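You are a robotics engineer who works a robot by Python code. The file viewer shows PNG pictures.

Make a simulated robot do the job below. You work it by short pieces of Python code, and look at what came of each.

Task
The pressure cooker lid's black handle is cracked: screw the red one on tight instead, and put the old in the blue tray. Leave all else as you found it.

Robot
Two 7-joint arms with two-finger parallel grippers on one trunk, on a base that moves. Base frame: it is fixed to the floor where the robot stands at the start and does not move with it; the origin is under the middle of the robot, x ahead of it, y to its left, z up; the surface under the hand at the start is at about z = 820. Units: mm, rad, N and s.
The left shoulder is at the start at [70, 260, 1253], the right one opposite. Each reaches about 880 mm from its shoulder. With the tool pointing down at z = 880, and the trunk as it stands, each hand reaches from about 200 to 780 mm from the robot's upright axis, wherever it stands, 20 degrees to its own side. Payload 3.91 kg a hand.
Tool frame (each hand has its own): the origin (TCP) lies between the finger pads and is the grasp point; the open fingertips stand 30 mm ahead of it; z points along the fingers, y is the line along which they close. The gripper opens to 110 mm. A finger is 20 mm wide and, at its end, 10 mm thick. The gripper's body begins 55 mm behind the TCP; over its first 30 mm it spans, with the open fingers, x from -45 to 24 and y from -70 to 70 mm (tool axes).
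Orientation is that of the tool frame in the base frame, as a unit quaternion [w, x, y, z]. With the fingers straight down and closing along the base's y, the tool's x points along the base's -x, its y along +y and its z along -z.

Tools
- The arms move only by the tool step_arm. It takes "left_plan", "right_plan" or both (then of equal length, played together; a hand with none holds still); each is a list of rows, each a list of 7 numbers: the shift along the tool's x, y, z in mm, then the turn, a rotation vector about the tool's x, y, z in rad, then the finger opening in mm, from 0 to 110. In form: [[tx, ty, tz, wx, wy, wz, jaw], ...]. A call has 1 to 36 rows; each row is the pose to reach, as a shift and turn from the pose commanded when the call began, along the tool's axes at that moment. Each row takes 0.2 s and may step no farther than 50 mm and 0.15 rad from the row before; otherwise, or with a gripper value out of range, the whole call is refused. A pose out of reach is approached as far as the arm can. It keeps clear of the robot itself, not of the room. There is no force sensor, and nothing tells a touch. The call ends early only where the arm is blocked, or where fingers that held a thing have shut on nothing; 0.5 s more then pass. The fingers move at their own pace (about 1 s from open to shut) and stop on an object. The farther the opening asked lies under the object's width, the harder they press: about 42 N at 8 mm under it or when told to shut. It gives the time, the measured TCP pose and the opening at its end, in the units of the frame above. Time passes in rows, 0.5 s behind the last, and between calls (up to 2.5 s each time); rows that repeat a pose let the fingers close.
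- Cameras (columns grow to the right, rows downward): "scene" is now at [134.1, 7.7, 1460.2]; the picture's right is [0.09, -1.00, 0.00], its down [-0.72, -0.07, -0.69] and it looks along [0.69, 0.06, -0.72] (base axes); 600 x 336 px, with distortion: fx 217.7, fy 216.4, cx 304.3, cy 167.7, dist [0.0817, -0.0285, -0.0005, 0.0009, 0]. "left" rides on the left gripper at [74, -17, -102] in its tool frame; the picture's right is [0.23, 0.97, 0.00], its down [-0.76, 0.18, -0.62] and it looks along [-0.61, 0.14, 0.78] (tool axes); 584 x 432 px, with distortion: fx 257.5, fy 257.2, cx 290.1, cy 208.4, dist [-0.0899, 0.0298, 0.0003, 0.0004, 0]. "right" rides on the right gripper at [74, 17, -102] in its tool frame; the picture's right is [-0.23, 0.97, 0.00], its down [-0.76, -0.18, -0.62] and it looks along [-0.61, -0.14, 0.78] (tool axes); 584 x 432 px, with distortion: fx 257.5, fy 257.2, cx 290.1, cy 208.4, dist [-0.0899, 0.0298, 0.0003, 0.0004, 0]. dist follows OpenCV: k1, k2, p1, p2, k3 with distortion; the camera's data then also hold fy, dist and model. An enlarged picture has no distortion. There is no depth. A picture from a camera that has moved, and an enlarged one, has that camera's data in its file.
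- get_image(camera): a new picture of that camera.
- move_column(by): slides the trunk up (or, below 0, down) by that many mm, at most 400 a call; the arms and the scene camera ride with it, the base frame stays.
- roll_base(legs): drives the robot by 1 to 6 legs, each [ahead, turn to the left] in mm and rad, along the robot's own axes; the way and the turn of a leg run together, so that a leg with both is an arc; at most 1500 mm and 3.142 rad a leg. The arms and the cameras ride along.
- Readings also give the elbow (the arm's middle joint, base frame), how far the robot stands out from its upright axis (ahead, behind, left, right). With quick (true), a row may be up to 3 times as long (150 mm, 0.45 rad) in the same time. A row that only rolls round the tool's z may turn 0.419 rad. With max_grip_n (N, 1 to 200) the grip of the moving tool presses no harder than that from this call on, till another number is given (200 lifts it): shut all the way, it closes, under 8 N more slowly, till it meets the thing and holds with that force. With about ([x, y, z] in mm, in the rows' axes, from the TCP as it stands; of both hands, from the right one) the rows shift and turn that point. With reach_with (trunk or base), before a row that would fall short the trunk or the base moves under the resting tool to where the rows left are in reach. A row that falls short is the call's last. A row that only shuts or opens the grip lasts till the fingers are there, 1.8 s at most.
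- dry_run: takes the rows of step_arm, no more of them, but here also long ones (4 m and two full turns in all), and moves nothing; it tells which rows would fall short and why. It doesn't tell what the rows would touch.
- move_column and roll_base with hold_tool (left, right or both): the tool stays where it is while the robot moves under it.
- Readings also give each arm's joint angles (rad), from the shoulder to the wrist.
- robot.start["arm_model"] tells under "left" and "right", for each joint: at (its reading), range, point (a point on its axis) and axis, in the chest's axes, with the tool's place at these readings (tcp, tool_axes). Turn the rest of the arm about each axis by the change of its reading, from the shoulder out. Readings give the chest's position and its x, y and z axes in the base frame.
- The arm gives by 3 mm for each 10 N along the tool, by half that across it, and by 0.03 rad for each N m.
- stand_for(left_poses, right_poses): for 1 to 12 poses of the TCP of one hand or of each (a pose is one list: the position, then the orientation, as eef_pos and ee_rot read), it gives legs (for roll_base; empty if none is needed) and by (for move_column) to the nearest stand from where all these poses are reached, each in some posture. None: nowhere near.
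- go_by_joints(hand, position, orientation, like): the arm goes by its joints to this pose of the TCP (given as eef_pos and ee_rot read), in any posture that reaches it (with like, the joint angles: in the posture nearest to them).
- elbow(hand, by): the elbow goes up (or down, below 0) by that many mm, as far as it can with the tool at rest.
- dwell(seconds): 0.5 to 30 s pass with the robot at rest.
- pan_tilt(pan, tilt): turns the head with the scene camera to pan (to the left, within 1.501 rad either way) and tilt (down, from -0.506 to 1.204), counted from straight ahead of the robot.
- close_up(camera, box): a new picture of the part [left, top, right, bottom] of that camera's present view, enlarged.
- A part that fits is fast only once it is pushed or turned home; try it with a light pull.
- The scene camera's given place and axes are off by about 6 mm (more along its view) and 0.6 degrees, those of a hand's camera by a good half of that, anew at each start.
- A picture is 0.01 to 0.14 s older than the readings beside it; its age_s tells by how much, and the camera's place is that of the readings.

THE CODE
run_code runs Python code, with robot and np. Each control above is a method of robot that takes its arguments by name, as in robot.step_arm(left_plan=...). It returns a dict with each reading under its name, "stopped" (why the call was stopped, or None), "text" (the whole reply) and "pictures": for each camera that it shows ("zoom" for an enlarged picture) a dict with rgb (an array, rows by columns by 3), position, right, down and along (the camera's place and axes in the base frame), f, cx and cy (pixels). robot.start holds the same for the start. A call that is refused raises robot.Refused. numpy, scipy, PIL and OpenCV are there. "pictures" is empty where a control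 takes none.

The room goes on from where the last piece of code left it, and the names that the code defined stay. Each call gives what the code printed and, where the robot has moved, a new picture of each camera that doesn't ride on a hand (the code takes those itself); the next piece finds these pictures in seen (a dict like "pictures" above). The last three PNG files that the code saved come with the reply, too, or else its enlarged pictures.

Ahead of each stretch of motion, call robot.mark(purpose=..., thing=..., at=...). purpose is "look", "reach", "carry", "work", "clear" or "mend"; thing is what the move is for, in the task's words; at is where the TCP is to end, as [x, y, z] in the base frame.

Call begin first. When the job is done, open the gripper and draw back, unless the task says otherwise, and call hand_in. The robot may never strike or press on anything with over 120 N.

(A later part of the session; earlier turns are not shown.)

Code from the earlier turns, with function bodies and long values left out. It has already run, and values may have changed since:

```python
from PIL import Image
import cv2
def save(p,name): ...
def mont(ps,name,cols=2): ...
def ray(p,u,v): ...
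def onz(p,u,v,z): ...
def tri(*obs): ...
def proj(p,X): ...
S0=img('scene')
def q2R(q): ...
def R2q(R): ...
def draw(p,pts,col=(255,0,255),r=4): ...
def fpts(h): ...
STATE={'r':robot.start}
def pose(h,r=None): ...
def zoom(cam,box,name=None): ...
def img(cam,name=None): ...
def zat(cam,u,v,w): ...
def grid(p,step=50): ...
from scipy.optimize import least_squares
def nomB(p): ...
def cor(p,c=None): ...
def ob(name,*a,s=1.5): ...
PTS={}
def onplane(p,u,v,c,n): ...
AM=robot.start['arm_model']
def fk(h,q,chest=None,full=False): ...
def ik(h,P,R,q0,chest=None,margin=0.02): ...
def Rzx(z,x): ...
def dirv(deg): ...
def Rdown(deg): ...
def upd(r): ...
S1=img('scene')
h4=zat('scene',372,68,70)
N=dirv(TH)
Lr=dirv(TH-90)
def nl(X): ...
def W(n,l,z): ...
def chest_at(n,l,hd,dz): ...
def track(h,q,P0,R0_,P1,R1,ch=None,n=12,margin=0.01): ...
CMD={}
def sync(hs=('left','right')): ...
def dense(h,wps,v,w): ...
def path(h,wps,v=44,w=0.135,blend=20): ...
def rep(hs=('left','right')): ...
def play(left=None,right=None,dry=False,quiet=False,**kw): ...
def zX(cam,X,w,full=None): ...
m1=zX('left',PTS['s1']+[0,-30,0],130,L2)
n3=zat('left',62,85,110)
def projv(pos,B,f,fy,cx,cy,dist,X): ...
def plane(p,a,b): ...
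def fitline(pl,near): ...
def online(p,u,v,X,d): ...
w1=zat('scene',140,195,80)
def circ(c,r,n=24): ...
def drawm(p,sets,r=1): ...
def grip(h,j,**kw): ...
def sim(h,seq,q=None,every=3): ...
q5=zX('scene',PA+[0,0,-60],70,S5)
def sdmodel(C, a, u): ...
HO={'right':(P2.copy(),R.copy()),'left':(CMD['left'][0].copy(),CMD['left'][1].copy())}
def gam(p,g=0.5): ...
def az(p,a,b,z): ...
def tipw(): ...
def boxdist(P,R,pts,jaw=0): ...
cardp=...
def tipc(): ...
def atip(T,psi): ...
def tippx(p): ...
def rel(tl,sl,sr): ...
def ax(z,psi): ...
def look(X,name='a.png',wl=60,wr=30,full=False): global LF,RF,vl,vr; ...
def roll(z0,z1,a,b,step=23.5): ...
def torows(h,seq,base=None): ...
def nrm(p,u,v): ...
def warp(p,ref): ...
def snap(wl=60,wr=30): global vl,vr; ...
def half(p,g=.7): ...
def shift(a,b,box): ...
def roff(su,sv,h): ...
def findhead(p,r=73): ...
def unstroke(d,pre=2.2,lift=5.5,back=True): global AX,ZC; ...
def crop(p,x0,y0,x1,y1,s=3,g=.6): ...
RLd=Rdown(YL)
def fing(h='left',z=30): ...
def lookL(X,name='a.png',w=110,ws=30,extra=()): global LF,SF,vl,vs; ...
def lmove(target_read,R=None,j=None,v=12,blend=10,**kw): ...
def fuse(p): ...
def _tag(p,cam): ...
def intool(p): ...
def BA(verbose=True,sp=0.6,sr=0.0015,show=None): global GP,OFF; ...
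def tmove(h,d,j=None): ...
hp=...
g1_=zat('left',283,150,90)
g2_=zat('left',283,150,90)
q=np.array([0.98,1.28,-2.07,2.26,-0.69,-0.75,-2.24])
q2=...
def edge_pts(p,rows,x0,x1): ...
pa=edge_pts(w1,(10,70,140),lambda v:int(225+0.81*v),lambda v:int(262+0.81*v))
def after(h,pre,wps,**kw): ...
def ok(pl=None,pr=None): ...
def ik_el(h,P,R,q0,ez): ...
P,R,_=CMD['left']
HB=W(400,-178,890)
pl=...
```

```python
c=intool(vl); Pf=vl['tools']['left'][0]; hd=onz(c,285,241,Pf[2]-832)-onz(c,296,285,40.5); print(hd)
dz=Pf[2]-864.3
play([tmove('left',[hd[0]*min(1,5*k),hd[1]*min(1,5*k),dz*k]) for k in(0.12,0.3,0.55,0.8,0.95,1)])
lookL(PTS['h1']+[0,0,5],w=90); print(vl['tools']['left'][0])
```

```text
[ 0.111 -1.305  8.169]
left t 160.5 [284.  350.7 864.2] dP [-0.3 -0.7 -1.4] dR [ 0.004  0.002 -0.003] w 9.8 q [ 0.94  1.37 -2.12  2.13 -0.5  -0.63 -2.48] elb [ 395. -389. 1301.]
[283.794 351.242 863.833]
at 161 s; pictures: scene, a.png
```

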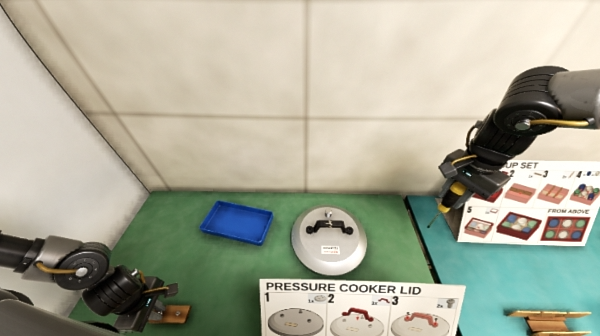

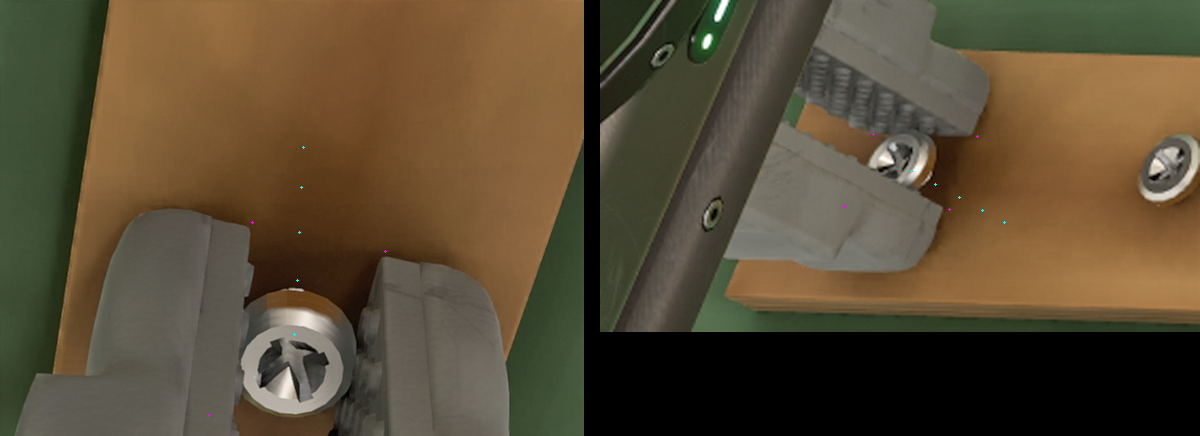

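```python
WT,e=tri((cor(m1),420,424),(cor(q5),426,222),(cor(h4),285,39)); print('weight',nl(WT),e)
MID=(PTS['s1']+PTS['s2'])/2; dv=PTS['s2']-PTS['s1']; YH=float(np.degrees(np.arctan2(dv[1],dv[0]))); print(nl(MID),YH,np.linalg.norm(dv))
H1PUT=(CMD['left'][0].copy(),CMD['left'][1].copy(),vl['tools']['left'][0].copy())
robot.mark(purpose='clear',thing='right screw',at=[290,340,890])
grip('left',20); g2_=zat('left',283,150,90)
P,R,_=CMD['left']; HG=np.array([*MID[:2],936.])
pl=after('left',[(P+[0,0,8],R,20)],[(P+[0,0,25]+12*Lr,None,20),(W(520,-10,950),None,40),(HG+[0,0,50]-25*Lr,Rdown(YH),40),(HG+[0,0,28],None),(HG,None)],v=40,blend=12)
print([nl(P).round().tolist() for P,_,_ in pl])
if ok(pl):
    robot.mark(purpose='reach',thing='black handle',at=HG.round().tolist())
    play(pl); LF=img('left'); b1=zX('left',PTS['s2'],100,LF); b2=zX('scene',MID,70); mont([gam(g2_,.6),gam(LF,.7),gam(b1,.6),b2],'a.png'); print(LF['tools']['left'][0])
```

```text
weight [710.8 278.5 895.1] [0.06, 0.13, 0.13]
[642.2 279.2 886.2] -65.96057610726486 139.98544274349922
left t 161.3 [284.6 350.  863.7] dP [ 0.3 -1.4 -1.9] dR [ 0.004  0.002 -0.003] w 19.9 q [ 0.94  1.36 -2.12  2.13 -0.51 -0.63 -2.48] elb [ 399. -386. 1298.]
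[[401.0, -209.0, 874.0], [402.0, -200.0, 884.0], [417.0, -171.0, 899.0], [436.0, -142.0, 908.0], [456.0, -110.0, 918.0], [477.0, -78.0, 928.0], [497.0, -46.0, 939.0], [516.0, -16.0, 948.0], [533.0, 19.0, 954.0], [550.0, 54.0, 959.0], [566.0, 90.0, 964.0], [581.0, 122.0, 968.0], [598.0, 158.0, 973.0], [614.0, 194.0, 978.0], [631.0, 229.0, 983.0], [641.0, 259.0, 979.0], [642.0, 278.0, 952.0], [642.0, 279.0, 936.0]]
18 every row is in reach
left t 165.3 [698.9  -0.2 934.6] dP [-1.3 -0.2 -1.4] dR [ 0.003  0.001 -0.001] w 38.6 q [ 1.4  -0.02 -1.96  1.22 -1.16 -0.03 -1.65] elb [ 599.   70. 1298.]
[699.244   0.145 934.617]
at 165 s; pictures: scene, a.png
```

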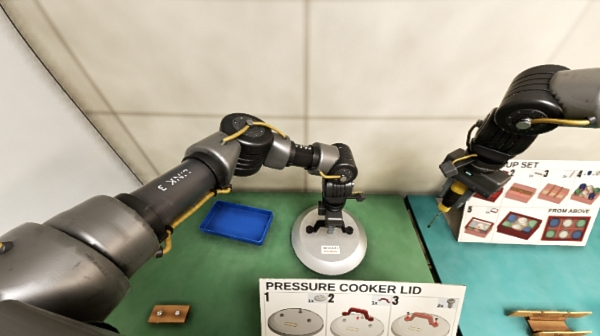

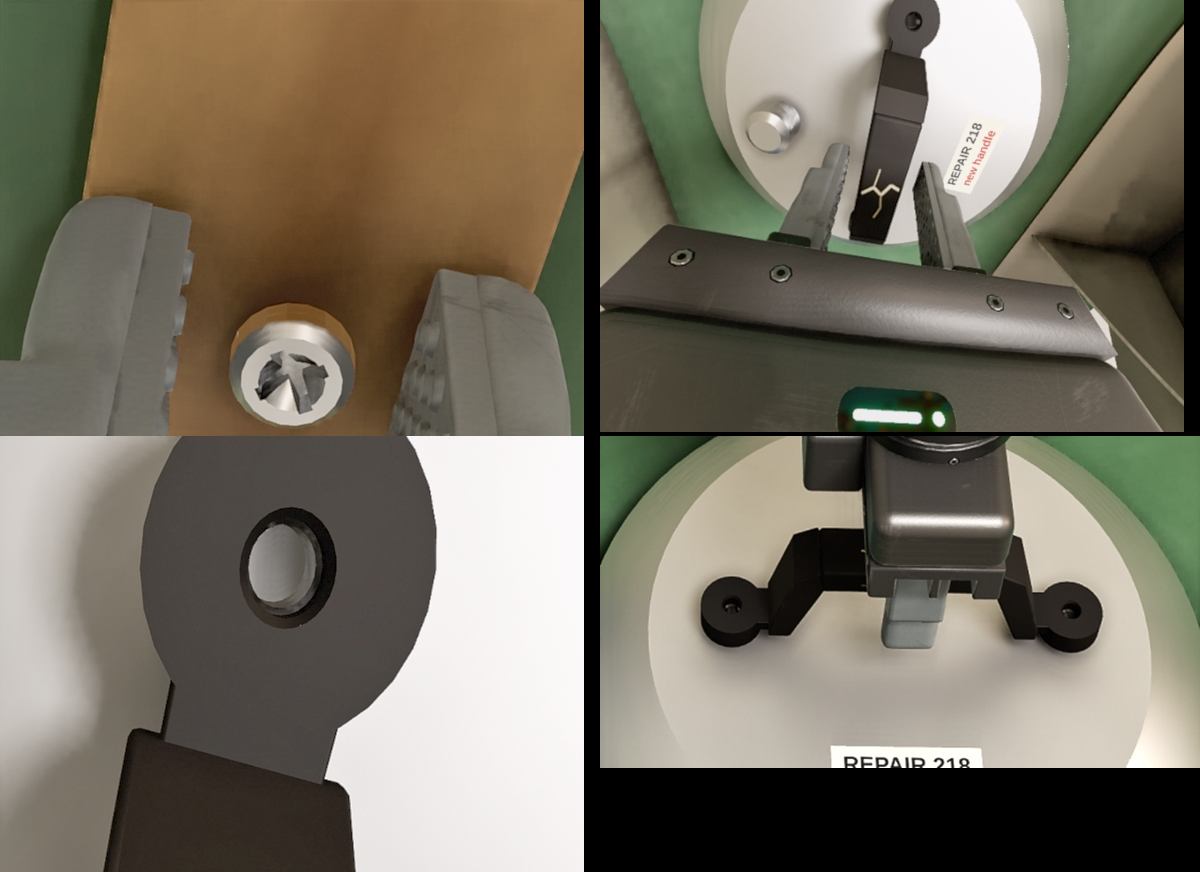

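```python
c=intool(b1); print('hole',onz(c,288,131,53)); c=intool(LF); print('bar',[onz(c,u,v,8).round(1) for u,v in((273,114),(321,123),(252,238),(285,242))])
a=tmove('left',[0,-1.0,0]); play([a,(a[0],a[1],0)],max_grip_n=30)
BREF=zat('left',312,45,120); BREF2=img('left'); BREFS=zX('scene',MID,70); HPICK=(CMD['left'][0].copy(),CMD['left'][1].copy(),BREF['tools']['left'])
robot.mark(purpose='carry',thing='black handle',at=[608,333,888])
play([tmove('left',[0,0,-z]) for z in(1.5,5,11,20,28)])
LF=img('left'); b1=zat('left',312,45,120); b2=zX('scene',MID,70); mont([gam(BREF,.6),gam(LF,.7),gam(b1,.6),b2],'a.png'); print(HPICK[2][0],LF['tools']['left'][0])
```

```text
hole [71.026 -0.903 53.   ]
bar [array([ 36.4, -11.6,   8. ]), array([37.4,  8.7,  8. ]), array([-37.1,  -9.8,   8. ]), array([-35.9,   9.6,   8. ])]
left t 166.7 [700.4   0.3 934.5] dP [-0.8 -0.1 -1.5] dR [ 0.001  0.002 -0.001] w 20.8 q [ 1.4  -0.02 -1.96  1.21 -1.16 -0.02 -1.66] elb [ 597.   68. 1297.]
left t 168.2 [701.3  -2.2 961.9] dP [ 0.1 -2.6 -2.1] dR [0.003 0.001 0.001] w 20.8 q [ 1.45 -0.   -1.92  1.26 -1.2  -0.01 -1.62] elb [ 598.   69. 1315.]
[700.415   0.486 934.303] [701.785  -1.802 961.892]
at 168 s; pictures: scene, a.png
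```

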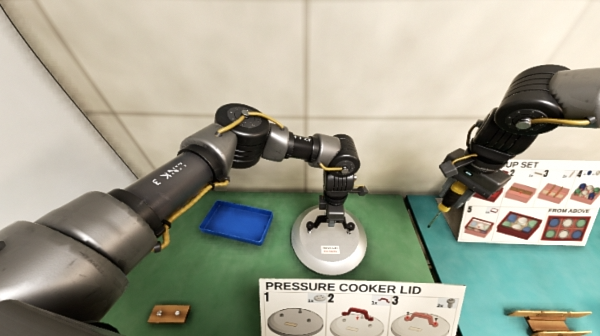

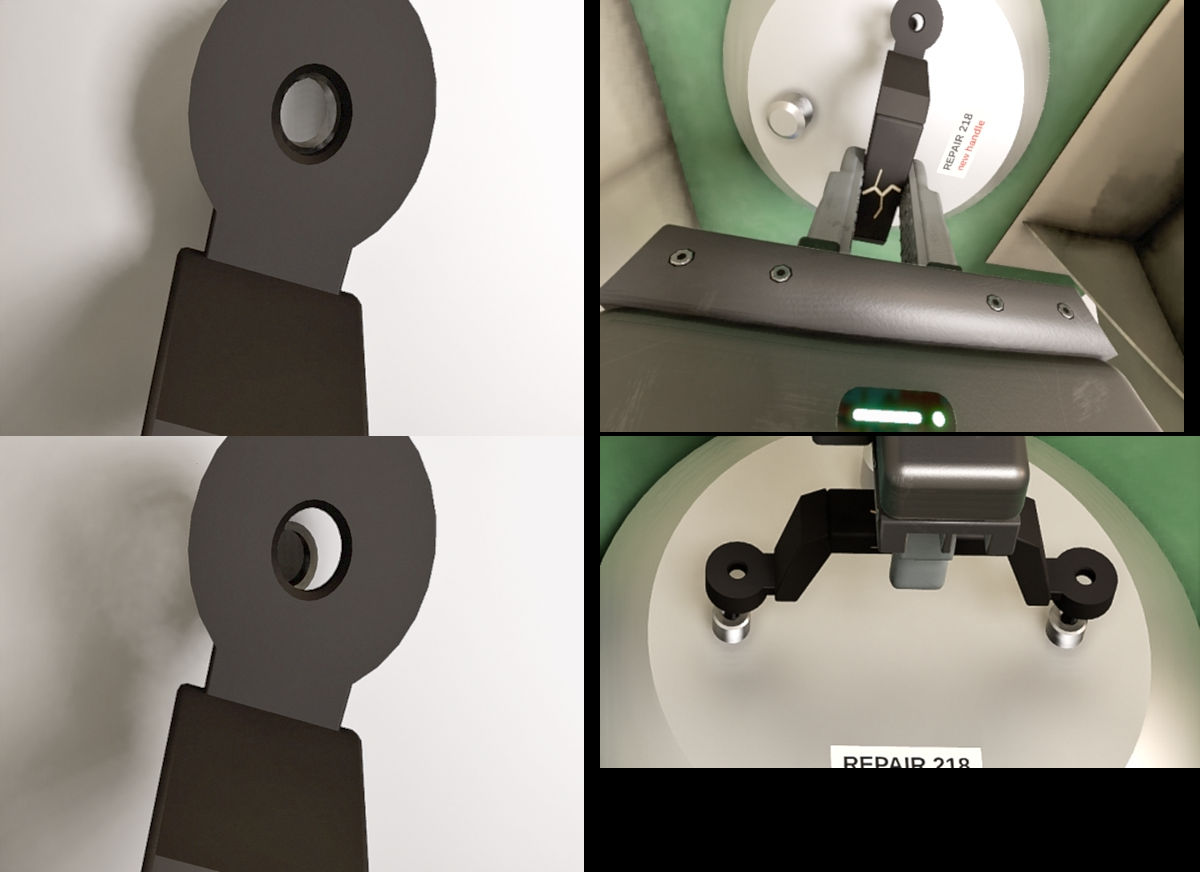

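```python
TC=np.mean([PTS[k] for k in('trFL','trFR','trNL','trNR')],0); print(TC)
PT=np.array([*TC[:2],889.5]); RT=Rdown(-78.8)
pl=path('left',[(PT+[0,0,66],RT),(PT+[0,0,8],RT)],v=40,blend=14)+[(PT+[0,0,2.5],RT,0),(PT,RT,0)]
print([nl(P).round().tolist() for P,_,_ in pl])
if ok(pl):
    play(pl); LF=img('left'); b1=zat('left',312,45,120); SF=img('scene'); b2=zX('scene',TC,90,SF); st1=zX('scene',PTS['s1']-[0,0,12],20,SF); st2=zX('scene',PTS['s2']-[0,0,12],20,SF); mont([gam(b1,.6),b2,st1,st2],'a.png'); print(LF['tools']['left'][0])
```

```text
[608.399 332.648 853.585]
[[645.0, 265.0, 964.0], [650.0, 232.0, 963.0], [655.0, 193.0, 962.0], [661.0, 154.0, 961.0], [666.0, 118.0, 960.0], [671.0, 79.0, 959.0], [676.0, 40.0, 958.0], [681.0, 4.0, 957.0], [687.0, -35.0, 956.0], [690.0, -60.0, 941.0], [691.0, -62.0, 912.0], [691.0, -62.0, 898.0], [691.0, -62.0, 892.0], [691.0, -62.0, 890.0]]
14 every row is in reach
left t 171.6 [608.  332.9 888.4] dP [-0.4  0.3 -1.1] dR [ 0.     0.    -0.003] w 20.8 q [ 1.38  0.73 -2.1   1.48 -0.91 -0.09 -2.37] elb [ 580. -207. 1303.]
[608.649 333.281 888.332]
at 172 s; pictures: scene, a.png
```

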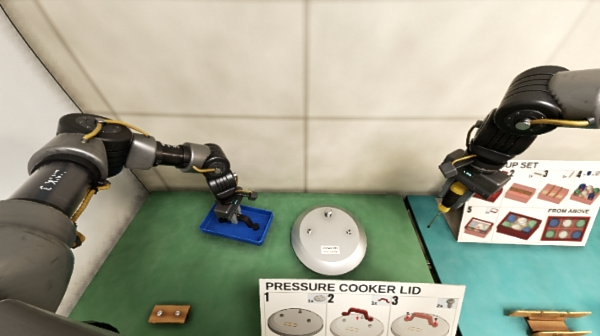

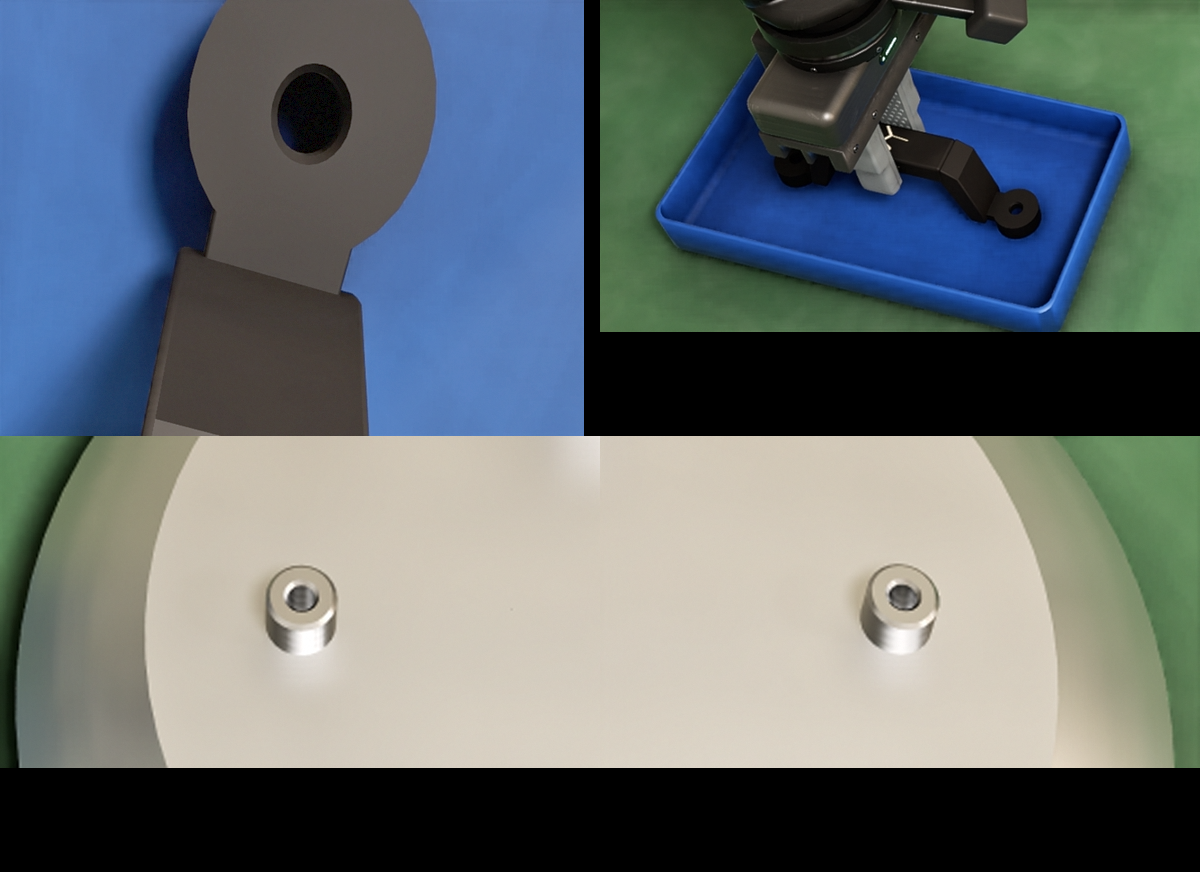

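```python
robot.mark(purpose='clear',thing='black handle',at=[608,333,935])
grip('left',40); b1=zat('left',312,45,120); save(b1,'a.png')
rL=onz(cor(n3),272,182,832.1); rR=PTS['redR']; RC=(rL+rR)/2; dv=rR-rL; YR=float(np.degrees(np.arctan2(dv[1],dv[0]))); print(rL,RC,YR,np.linalg.norm(dv))
P,R,_=CMD['left']; RG=np.array([*RC[:2],886.])
pl=path('left',[(P+[0,0,45],None,40),(W(420,-100,922),Rdown(YR),44),(RG+[0,0,34],None),(RG,None)],v=36,blend=12)
sim('left',pl,every=2); ok(pl)
```

```text
left t 172.1 [608.2 333.  888. ] dP [-0.2  0.4 -1.5] dR [ 0.     0.    -0.003] w 40.0 q [ 1.38  0.73 -2.1   1.48 -0.91 -0.09 -2.37] elb [ 582. -207. 1298.]
[184.681 264.874 832.1  ] [220.421 204.054 832.104] -59.55966513181292 141.08791128965038
0 [691. -62. 904.] [ 1.4   0.76 -2.05  1.52 -0.96 -0.1  -2.36] 0.0 elb [ 578. -217. 1306.] wr [ 690.  -62. 1094.]
2 [651. -68. 933.] [ 1.44  0.85 -2.04  1.75 -1.03 -0.18 -2.21] 0.0 elb [ 564. -246. 1322.] wr [ 651.  -68. 1123.]
4 [580. -78. 929.] [ 1.4   0.94 -2.04  1.99 -1.03 -0.33 -2.01] 0.0 elb [ 542. -277. 1315.] wr [ 580.  -78. 1119.]
6 [509. -88. 926.] [ 1.32  1.01 -2.06  2.2  -1.04 -0.5  -1.83] 0.0 elb [ 520. -299. 1301.] wr [ 509.  -88. 1116.]
8 [441. -97. 923.] [ 1.21  1.06 -2.08  2.36 -1.04 -0.69 -1.67] 0.0 elb [ 502. -313. 1283.] wr [ 441.  -97. 1113.]
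10 [ 370. -100.  921.] [ 1.13  1.01 -2.23  2.49 -0.97 -0.94 -1.54] 0.0 elb [ 500. -305. 1260.] wr [ 370. -100. 1111.]
11 [ 334. -100.  921.] [ 1.19  0.93 -2.56  2.5  -0.61 -1.08 -1.7 ] 4.4 elb [ 519. -285. 1259.] wr [ 335. -101. 1107.]
12 [299. -99. 919.] [ 1.03  1.01 -2.56  2.5  -0.29 -1.19 -2.06] 10.4 elb [ 482. -312. 1237.] wr [ 300. -103. 1100.]
14 [284. -99. 886.] [ 0.76  1.07 -2.3   2.44 -0.24 -1.22 -2.24] 0.0 elb [ 436. -332. 1210.] wr [ 283.  -99. 1076.]
15 left hand would fall short: row 13 (row 13: joint 3, 4 at its end (1 is at the shoulder); short by 34.0 mm and 0.0 rad; another posture of the arm reaches the last pose; with reach_with the robot looks for a place from which the rows are in reach)
at 172 s; pictures: scene, a.png
```

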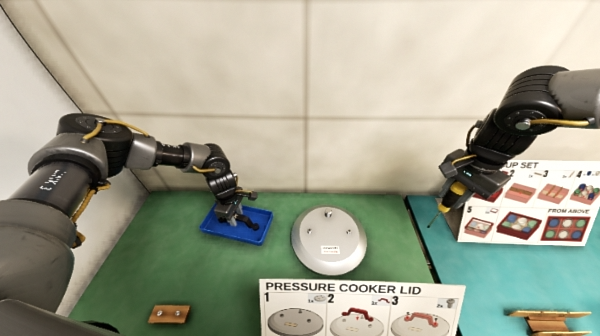

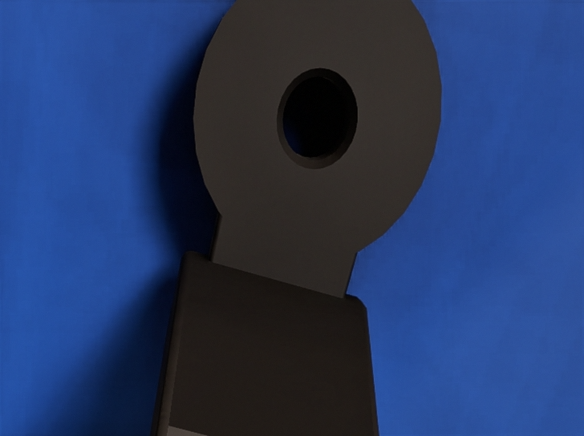

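```python
C,RC_=np.array(STATE['r']['chest position']),np.array(STATE['r']['chest axes']).T; ch=(C+[0,0,45],RC_)
good=True
for h,Pp,Rr,q in(('left',[*PTS['s2'][:2],912],RLd,[1.34,-0.27,-2.01,0.79,-1.14,0.09,-1.78]),('left',RG+[0,0,32],Rdown(YR),[0.9,1.05,-2.1,2.4,-0.6,-1.1,-1.9]),('right',[*PTS['s1'][:2],1050],Rdown(0),[1.64,-0.33,-1.92,1.08,-1.27,0.23,0]),('right',HO['right'][0]+[0,0,105],Rdown(40),[2.15,-0.29,-1.97,1.24,-1.21,0.7,-0.53])):
    q,e=ik(h,np.array(Pp,float),Rr,q,ch,0.03); print(h,q.round(2),e); good&=e<0.5
if good:
    before={h:(pose(h)[0]-CMD[h][0]) for h in CMD}
    r=upd(robot.move_column(by=45))
    for h in CMD: CMD[h][0]=CMD[h][0]+[0,0,45]
    rep(); print(before, r['chest position'])
    pl=path('left',[(W(420,-100,922),Rdown(YR),44),(RG+[0,0,32],None),(RG+[0,0,22],None)],v=36,blend=12)
    sim('left',pl,every=3); ok(pl)
```

```text
left [ 1.21 -0.35 -2.07  0.53 -1.09  0.13 -1.91] 0.0
left [ 0.57  1.11 -2.04  2.4  -0.38 -1.19 -2.23] 0.0
right [ 1.52 -0.35 -1.97  0.98 -1.23  0.17 -0.02] 0.0
right [ 2.07 -0.27 -1.98  1.31 -1.16  0.61 -0.48] 0.0
left t 173.3 [609.1 332.8 932.3] dP [ 0.7  0.2 -2.2] dR [ 0.     0.    -0.003] w 40.0 q [ 1.39  0.73 -2.12  1.48 -0.9  -0.08 -2.36] elb [ 581. -209. 1348.]
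right t 173.3 [ 789.7 -277.  1180.5] dP [-1.6  0.5  0.5] dR [-0.005 -0.003  0.003] w 28.3 q [ 2.01  0.43 -2.31  1.65 -1.    0.35 -2.77] elb [ 416.  667. 1549.]
{'left': array([-0.199,  0.352, -1.5  ]), 'right': array([-1.979,  0.594,  1.3  ])} [184.4, -126.5, 1416.3]
0 [676. -64. 934.] [ 1.39  0.75 -2.11  1.56 -0.9  -0.12 -2.31] 0.0 elb [ 578. -218. 1348.] wr [ 676.  -65. 1124.]
3 [570. -79. 929.] [ 1.32  0.9  -2.12  1.92 -0.89 -0.38 -2.05] 0.0 elb [ 545. -267. 1337.] wr [ 570.  -79. 1119.]
6 [466. -94. 924.] [ 1.18  1.   -2.14  2.17 -0.87 -0.65 -1.86] 0.0 elb [ 512. -298. 1314.] wr [ 466.  -94. 1114.]
9 [ 359. -100.  920.] [ 0.95  1.03 -2.18  2.35 -0.75 -0.97 -1.81] 0.0 elb [ 477. -314. 1276.] wr [ 359. -100. 1110.]
12 [284. -99. 908.] [ 0.54  1.1  -2.03  2.36 -0.32 -1.18 -2.29] 0.0 elb [ 404. -345. 1240.] wr [ 283.  -99. 1098.]
13 every row is in reach
at 173 s; pictures: scene
```

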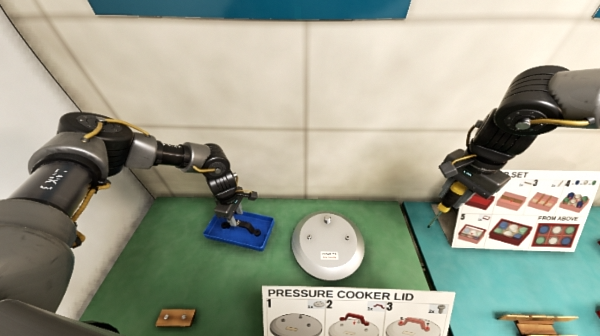

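```python
robot.mark(purpose='reach',thing='red handle',at=RG.round().tolist())
pl=path('left',[(W(420,-100,924),Rdown(YR),44),(RG+[0,0,34],None),(RG+[0,0,12],None)],v=36,blend=10)
print([nl(P).round().tolist() for P,_,_ in pl][-4:])
if ok(pl):
    play(pl); LF=img('left'); b1=zat('left',312,45,120); b2=zat('left',285,170,200); mont([LF,b1,b2],'a.png',cols=3); print(LF['tools']['left'][0])
```

```text
[[341.0, -100.0, 922.0], [309.0, -99.0, 921.0], [284.0, -99.0, 910.0], [284.0, -99.0, 898.0]]
14 every row is in reach
left t 176.8 [221.8 202.9 896.3] dP [ 1.4 -1.2 -1.7] dR [ 0.004  0.002 -0.003] w 43.1 q [ 0.55  1.07 -2.06  2.32 -0.27 -1.16 -2.32] elb [ 405. -338. 1235.]
[221.84  202.841 895.711]
at 177 s; pictures: scene, a.png
```

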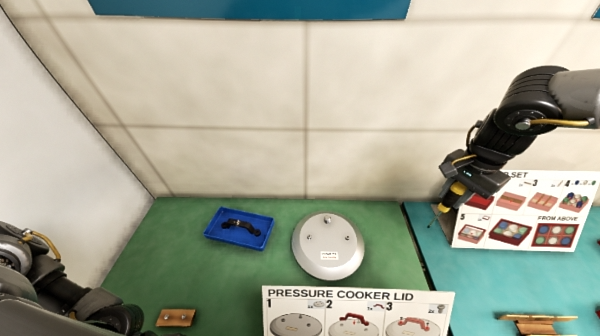

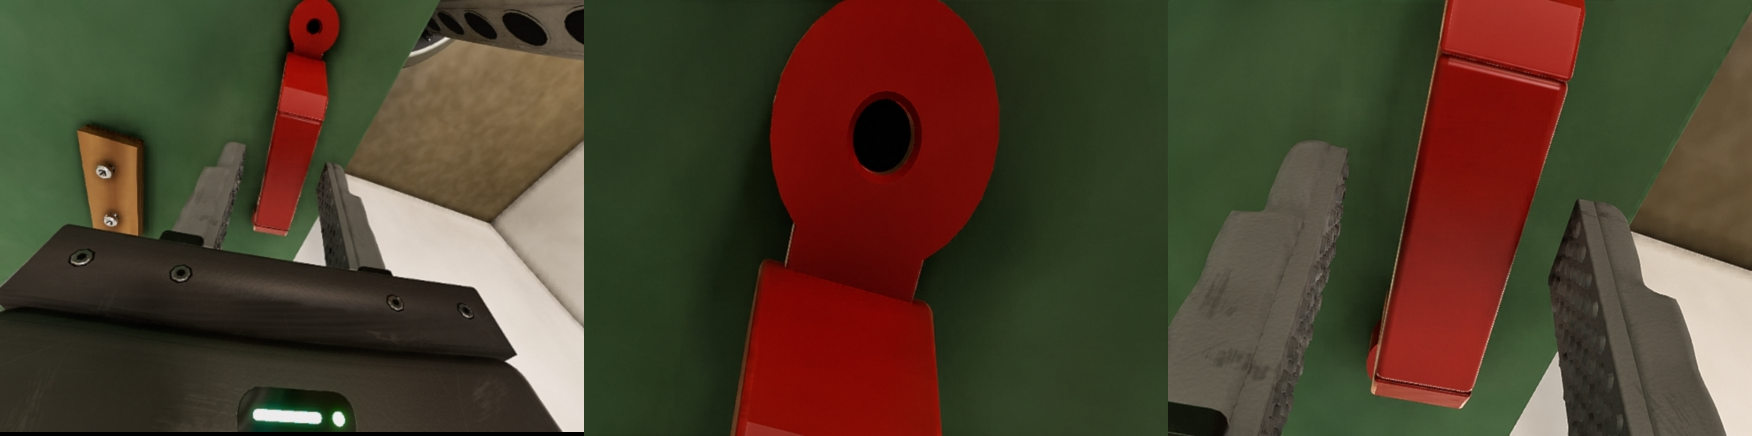

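```python
Pf=LF['tools']['left'][0]; zf=Pf[2]-832.1
ref=onz(intool(BREF),312,114,53); now=onz(intool(b1),301,136,zf); print(ref,now)
print('foot dia',np.linalg.norm(onz(intool(BREF),189,120,53)-onz(intool(BREF),437,100,53)),np.linalg.norm(onz(intool(b1),186,140,zf)-onz(intool(b1),416,120,zf)))
print('bar',[onz(intool(b2),u,v,zf-45).round(1) for u,v in((272,54),(401,81),(208,375),(305,391))])
d=now-ref; d[1]=np.mean([onz(intool(b2),u,v,zf-45)[1] for u,v in((272,54),(401,81),(208,375),(305,391))]); print(d)
a=tmove('left',d); play([tmove('left',d*[.7,.7,.4]),tmove('left',d*[1,1,.85]),a,(a[0],a[1],0)])
b1=zat('left',312,45,120); LF=img('left'); mont([gam(BREF,.6),gam(b1,.6),LF],'a.png',cols=3); print(LF['tools']['left'][0])
```

```text
[70.868  0.721 53.   ] [68.554  1.028 63.611]
foot dia 26.12751884945808 26.177681293396716
bar [array([34.3, -9.6, 18.6]), array([34.9, 11.4, 18.6]), array([-35.4,  -9.4,  18.6]), array([-35.2,  12. ,  18.6])]
[-2.314  1.105 10.611]
left t 179.0 [218.3 205.3 885.2] dP [ 0.  -0.2 -2.2] dR [ 0.004  0.002 -0.003] w 21.1 q [ 0.5   1.08 -2.04  2.28 -0.18 -1.13 -2.42] elb [ 398. -345. 1233.]
[217.956 206.001 884.826]
at 179 s; pictures: scene, a.png
```

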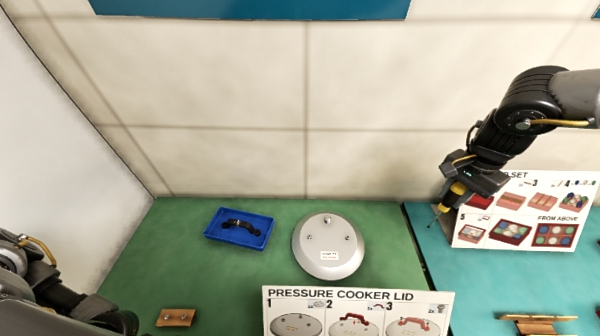

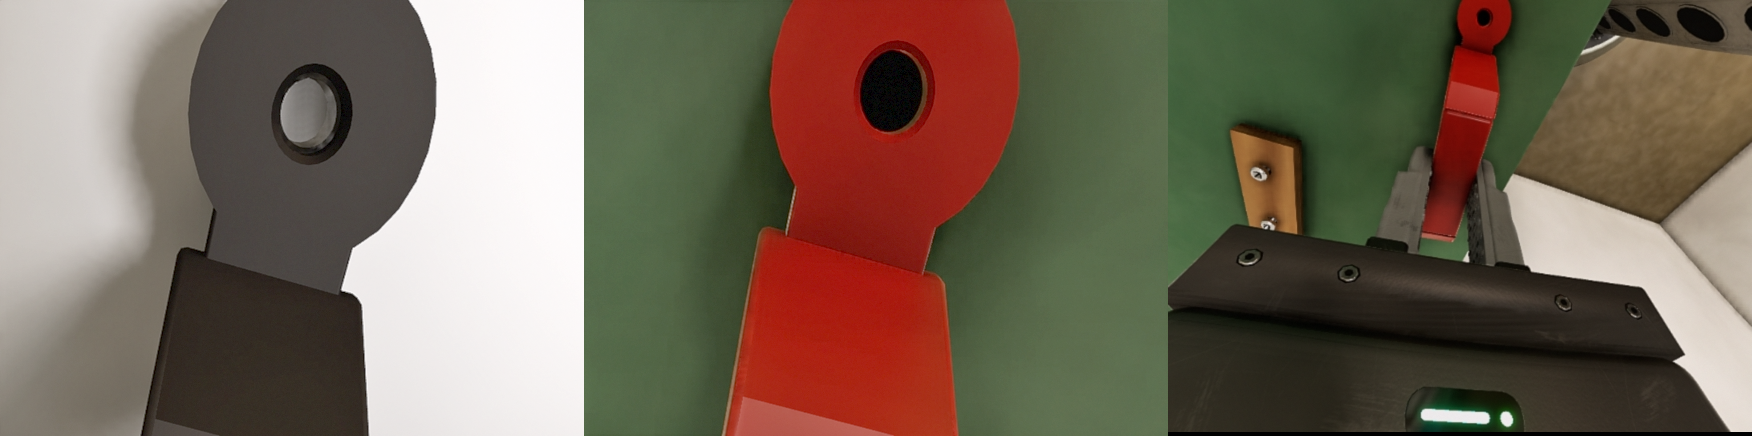

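```python
RHOLE=onz(intool(b1),310,91,52.8); print(RHOLE)
robot.mark(purpose='carry',thing='red handle',at=[700,2,934])
P,R,_=CMD['left']; RP=HPICK[1]; PP=HPICK[0]-RP@(RHOLE-ref)
pl=path('left',[(P+[0,0,32],None),(W(370,-95,940),None),(W(520,-70,960),RP),(PP+[0,0,32],None),(PP+[0,0,11],None)],v=36,blend=12)
print([nl(P).round().tolist() for P,_,_ in pl]); print(np.min([boxdist(P,R,cardp,j) for P,R,j in pl],0))
def lookH(name='a.png'):
    global b1,b2,b3,b4,LF
    LF=img('left'); SF=img('scene'); b1=zat('left',312,25,60); b2=zX('scene',PTS['s1']-[0,0,8],20,SF); b3=zX('scene',PTS['s2']-[0,0,8],20,SF); mont([grid(gam(b1,.6)),LF,grid(b2),grid(b3)],name); print(LF['tools']['left'][0])
if ok(pl):
    play(pl); lookH()
```

```text
[72.662 -0.067 52.8  ]
[[282.0, -101.0, 902.0], [299.0, -100.0, 923.0], [333.0, -98.0, 931.0], [367.0, -95.0, 939.0], [401.0, -90.0, 944.0], [436.0, -84.0, 949.0], [471.0, -78.0, 954.0], [506.0, -72.0, 958.0], [527.0, -50.0, 960.0], [539.0, -16.0, 961.0], [550.0, 14.0, 962.0], [562.0, 48.0, 963.0], [574.0, 82.0, 963.0], [585.0, 116.0, 964.0], [597.0, 149.0, 965.0], [609.0, 183.0, 966.0], [621.0, 217.0, 966.0], [633.0, 250.0, 967.0], [642.0, 275.0, 959.0], [642.0, 277.0, 947.0]]
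[155.  82.  90.  97.]
20 every row is in reach
left t 183.5 [699.3   2.4 943. ] dP [-0.4  0.6 -3.8] dR [ 0.001 -0.003 -0.002] w 21.1 q [ 1.31 -0.03 -1.93  1.12 -1.14 -0.08 -1.74] elb [ 587.   71. 1313.]
[699.836   2.69  943.44 ]
at 184 s; pictures: scene, a.png
```

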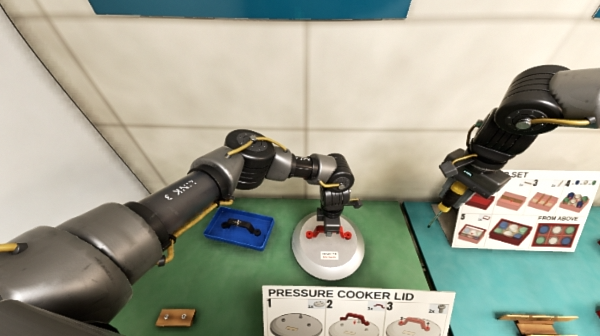

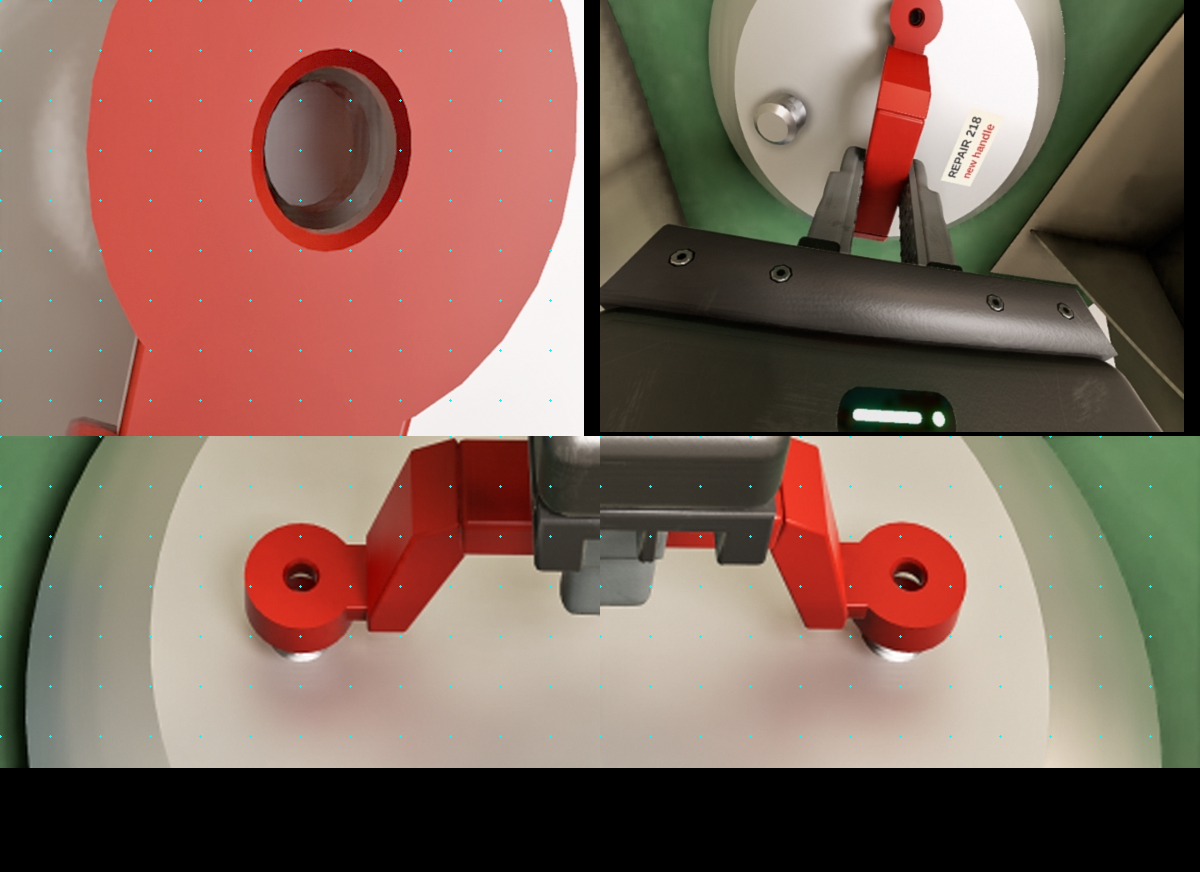

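```python
play([tmove('left',[0,0,z]) for z in(1.5,4,7,10,12.3,13.3)]); lookH()
```

```text
left t 184.9 [700.2   1.  937.6] dP [ 0.5 -0.8  4.1] dR [ 0.002 -0.004  0.001] w 21.1 q [ 1.3  -0.04 -1.94  1.08 -1.13 -0.08 -1.75] elb [ 586.   74. 1308.]
[699.928   1.717 936.796]
at 185 s; pictures: scene, a.png
```

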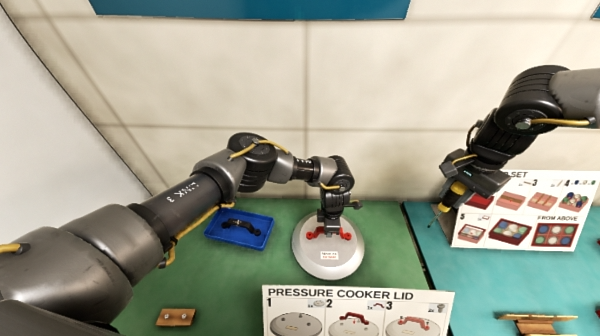

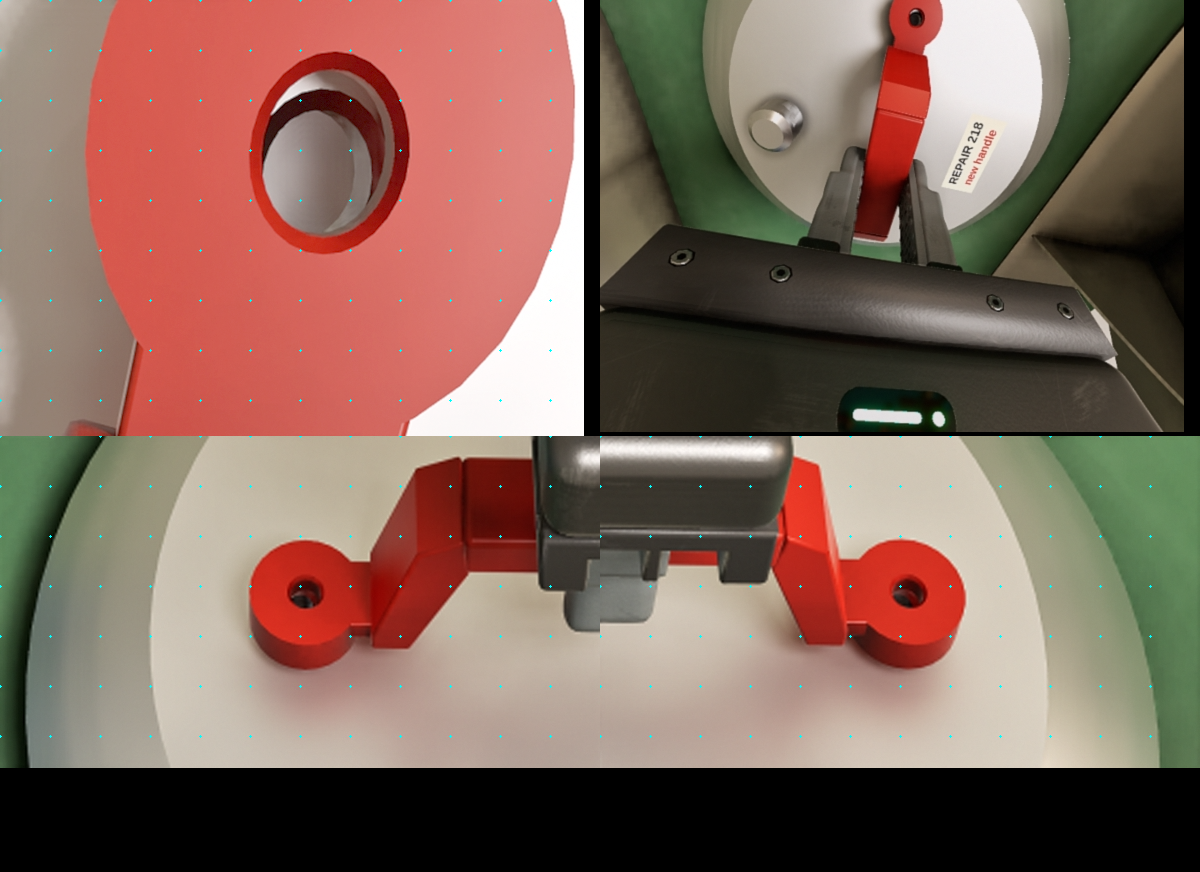

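```python
robot.mark(purpose='work',thing='red handle',at=[700,2,934])
play([tmove('left',[-0.6,0,-2]),tmove('left',[-1.3,0,-2.5]),tmove('left',[-1.3,0,-1]),tmove('left',[-1.3,0,0])]); lookH()
```

```text
left t 185.9 [698.3   3.5 936. ] dP [-0.9  0.5  2.5] dR [-0.    -0.004 -0.002] w 21.1 q [ 1.3  -0.03 -1.94  1.09 -1.13 -0.08 -1.75] elb [ 586.   74. 1304.]
[697.863   2.767 935.838]
at 186 s; pictures: scene, a.png
```

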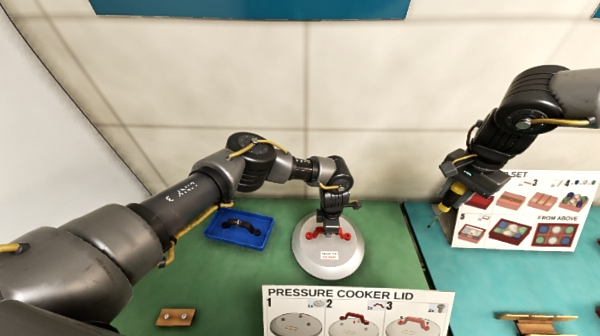

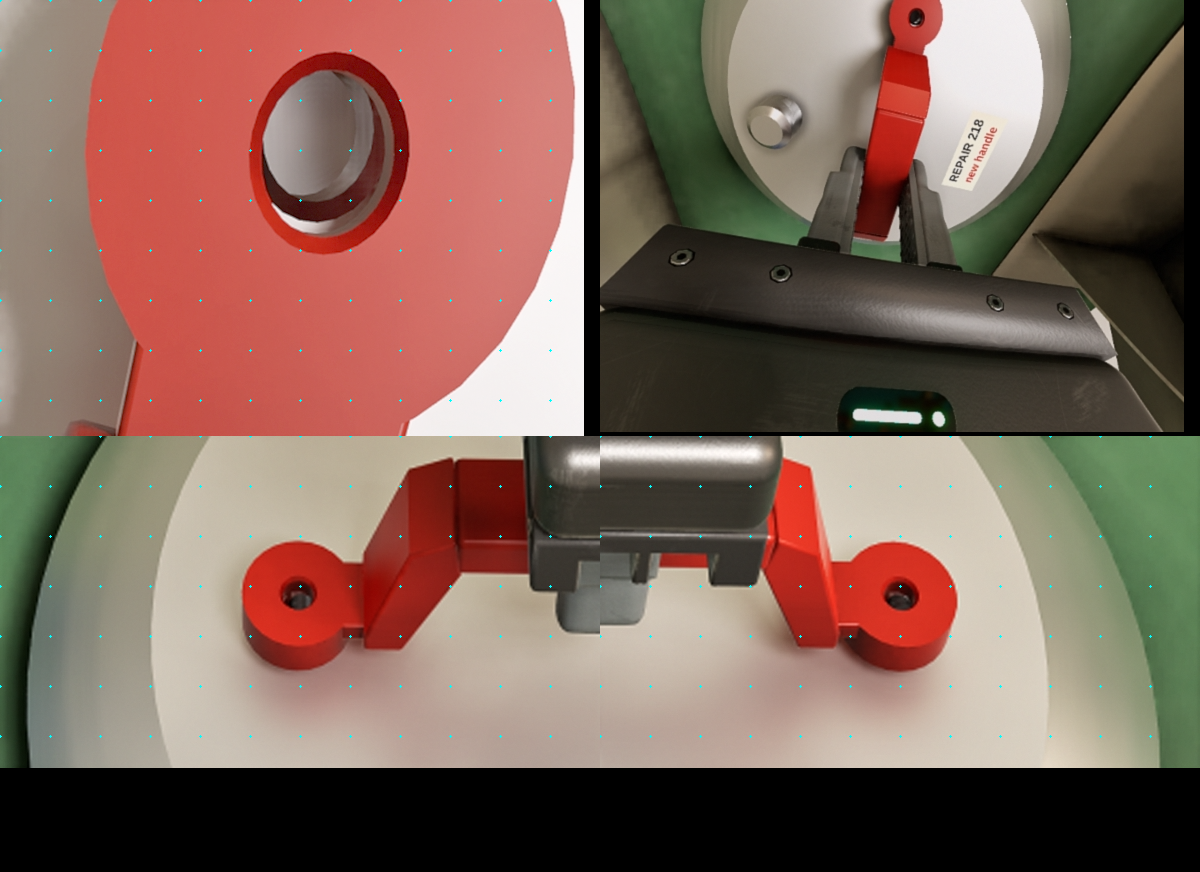

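```python
def sub(a,b,box,s=4):
    A=cv2.resize(cv2.cvtColor(a['rgb'],cv2.COLOR_RGB2GRAY),None,fx=s,fy=s,interpolation=cv2.INTER_CUBIC);B=cv2.resize(cv2.cvtColor(b['rgb'],cv2.COLOR_RGB2GRAY),None,fx=s,fy=s,interpolation=cv2.INTER_CUBIC)
    x0,y0,x1,y1=[int(v*s) for v in box]; m=12*s
    r=cv2.matchTemplate(B[y0-m:y1+m,x0-m:x1+m],A[y0:y1,x0:x1],cv2.TM_CCOEFF_NORMED);_,v,_,l=cv2.minMaxLoc(r); return np.array([(l[0]-m)/s,(l[1]-m)/s]),round(v,2)
c=intool(BREF2); c2=intool(LF); ob_=[]
for (u,v,z,h) in((168,130,39,20),(370,140,69,14),(362,172,69,14)):
    d,sc=sub(BREF2,LF,(u-h,v-h,u+h,v+h)); X=onz(c,u,v,z); ob_.append((X,np.array([u,v])+d)); print(d,sc)
s=least_squares(lambda t:np.concatenate([proj(c2,X+t)-uv for X,uv in ob_]),[0,0,0]); print('lid shift in tool frame',s.x,s.fun)
b5=zat('left',312,45,120)
def footw(p):
    rgb=p['rgb'].astype(float); g=rgb[...,1]; out=[]
    for v in range(60,140,4):
        row=cv2.GaussianBlur(rgb[v:v+1],(3,1),0)[0]; dd=np.abs(np.diff(row,axis=0)).sum(1); a=170+np.argmax(dd[170:215]); b=410+np.argmax(dd[410:450]); out+=[(a+.5,v),(b+.5,v)]
    pts=np.array([onz(intool(p),u,v,53)[:2] for u,v in out]); s=least_squares(lambda x:np.linalg.norm(pts-x[:2],axis=1)-x[2],[71,0,13],loss='soft_l1',f_scale=.1); return s.x
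print(footw(BREF),footw(b5)); mont([gam(BREF,.6),gam(b5,.6)],'a.png')
```

```text
[-1.5 -6. ] 0.99
[-0.5  -4.25] 0.97
[-0.5  -3.75] 0.97
lid shift in tool frame [ 2.607 -1.188  1.153] [-0.053  0.425  0.029 -0.255  0.058 -0.291]
[70.774  0.671 13.062] [72.529 -0.049 12.928]
at 186 s; pictures: a.png
```

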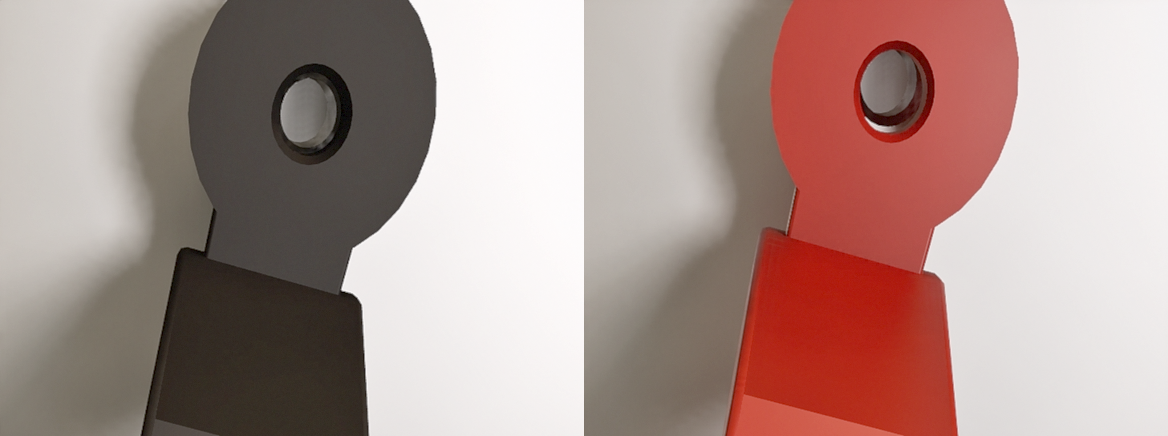

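```python
play([tmove('left',[0.3,-0.1,-1.5]),tmove('left',[0.6,-0.2,-2.5])]); lookH()
```

```text
left t 186.6 [698.8   3.4 936. ] dP [-0.8  0.9  0. ] dR [ 0.001 -0.003  0.001] w 21.1 q [ 1.3  -0.03 -1.94  1.1  -1.13 -0.08 -1.75] elb [ 586.   74. 1304.]
[698.852   3.48  936.127]
at 187 s; pictures: scene, a.png
```

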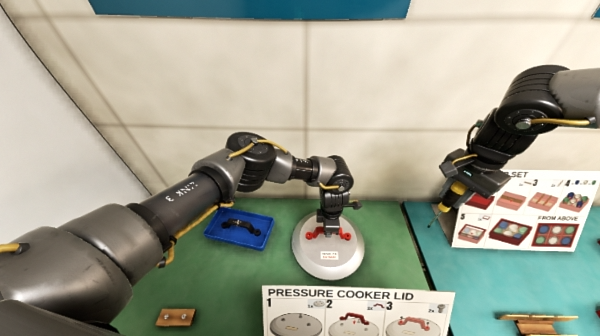

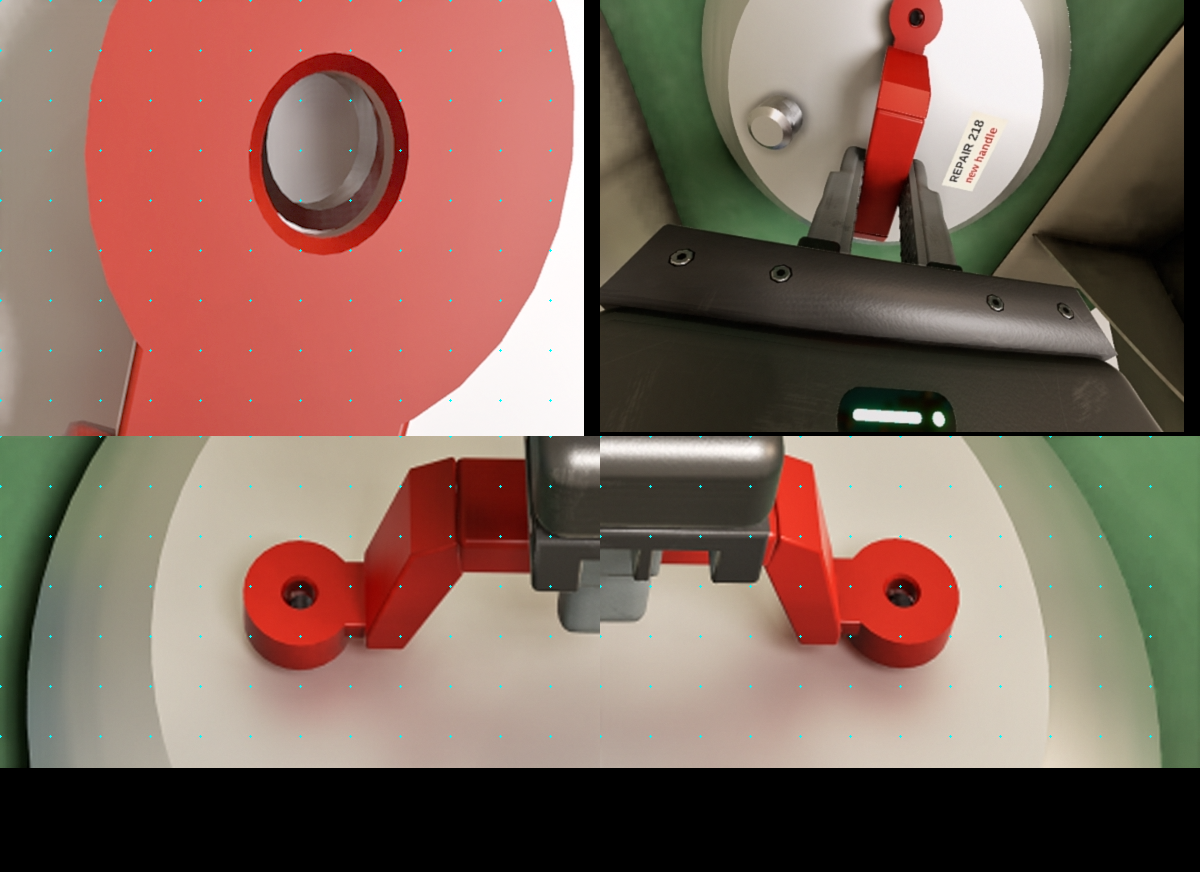

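```python
robot.mark(purpose='clear',thing='red handle',at=[695,12,985])
a=tmove('left',[0.2,0,0],36); play([a]); b5=zat('left',312,25,60)
P,R,_=CMD['left']; HB=np.array([*PTS['h1'][:2],876.])
pl=path('left',[(P+[0,0,46],None,36),(W(620,200,985),RLd,30),(W(500,-40,940),None,22),(HB+[0,0,20],None,20),(HB,None)],v=40,blend=12)
print(np.min([boxdist(P,R,hp[:-1],j) for P,R,j in pl[2:]],0))
if ok(pl):
    robot.mark(purpose='reach',thing='right screw',at=[284,352,863])
    play(pl); lookL(PTS['h1']+[0,0,8],extra=circ(PTS['h1']+[0,0,6],4.5,12),w=90); print(vl['tools']['left'][0]); Image.fromarray(gam(b5,.6)).save('b.png')
```

```text
left t 187.4 [699.9   2.2 934.4] dP [ 0.2 -0.1 -1.6] dR [ 0.001 -0.003  0.001] w 36.1 q [ 1.3  -0.03 -1.94  1.09 -1.12 -0.08 -1.75] elb [ 586.   74. 1303.]
[ 28. 113. 127. 180.]
17 every row is in reach
left t 191.2 [283.5 351.2 876.4] dP [-0.2 -0.9  0.4] dR [-0.002  0.001  0.001] w 22.1 q [ 0.91  1.3  -2.18  2.04 -0.38 -0.61 -2.52] elb [ 413. -375. 1326.]
[283.504 350.64  876.963]
at 191 s; pictures: scene, a.png, b.png
```

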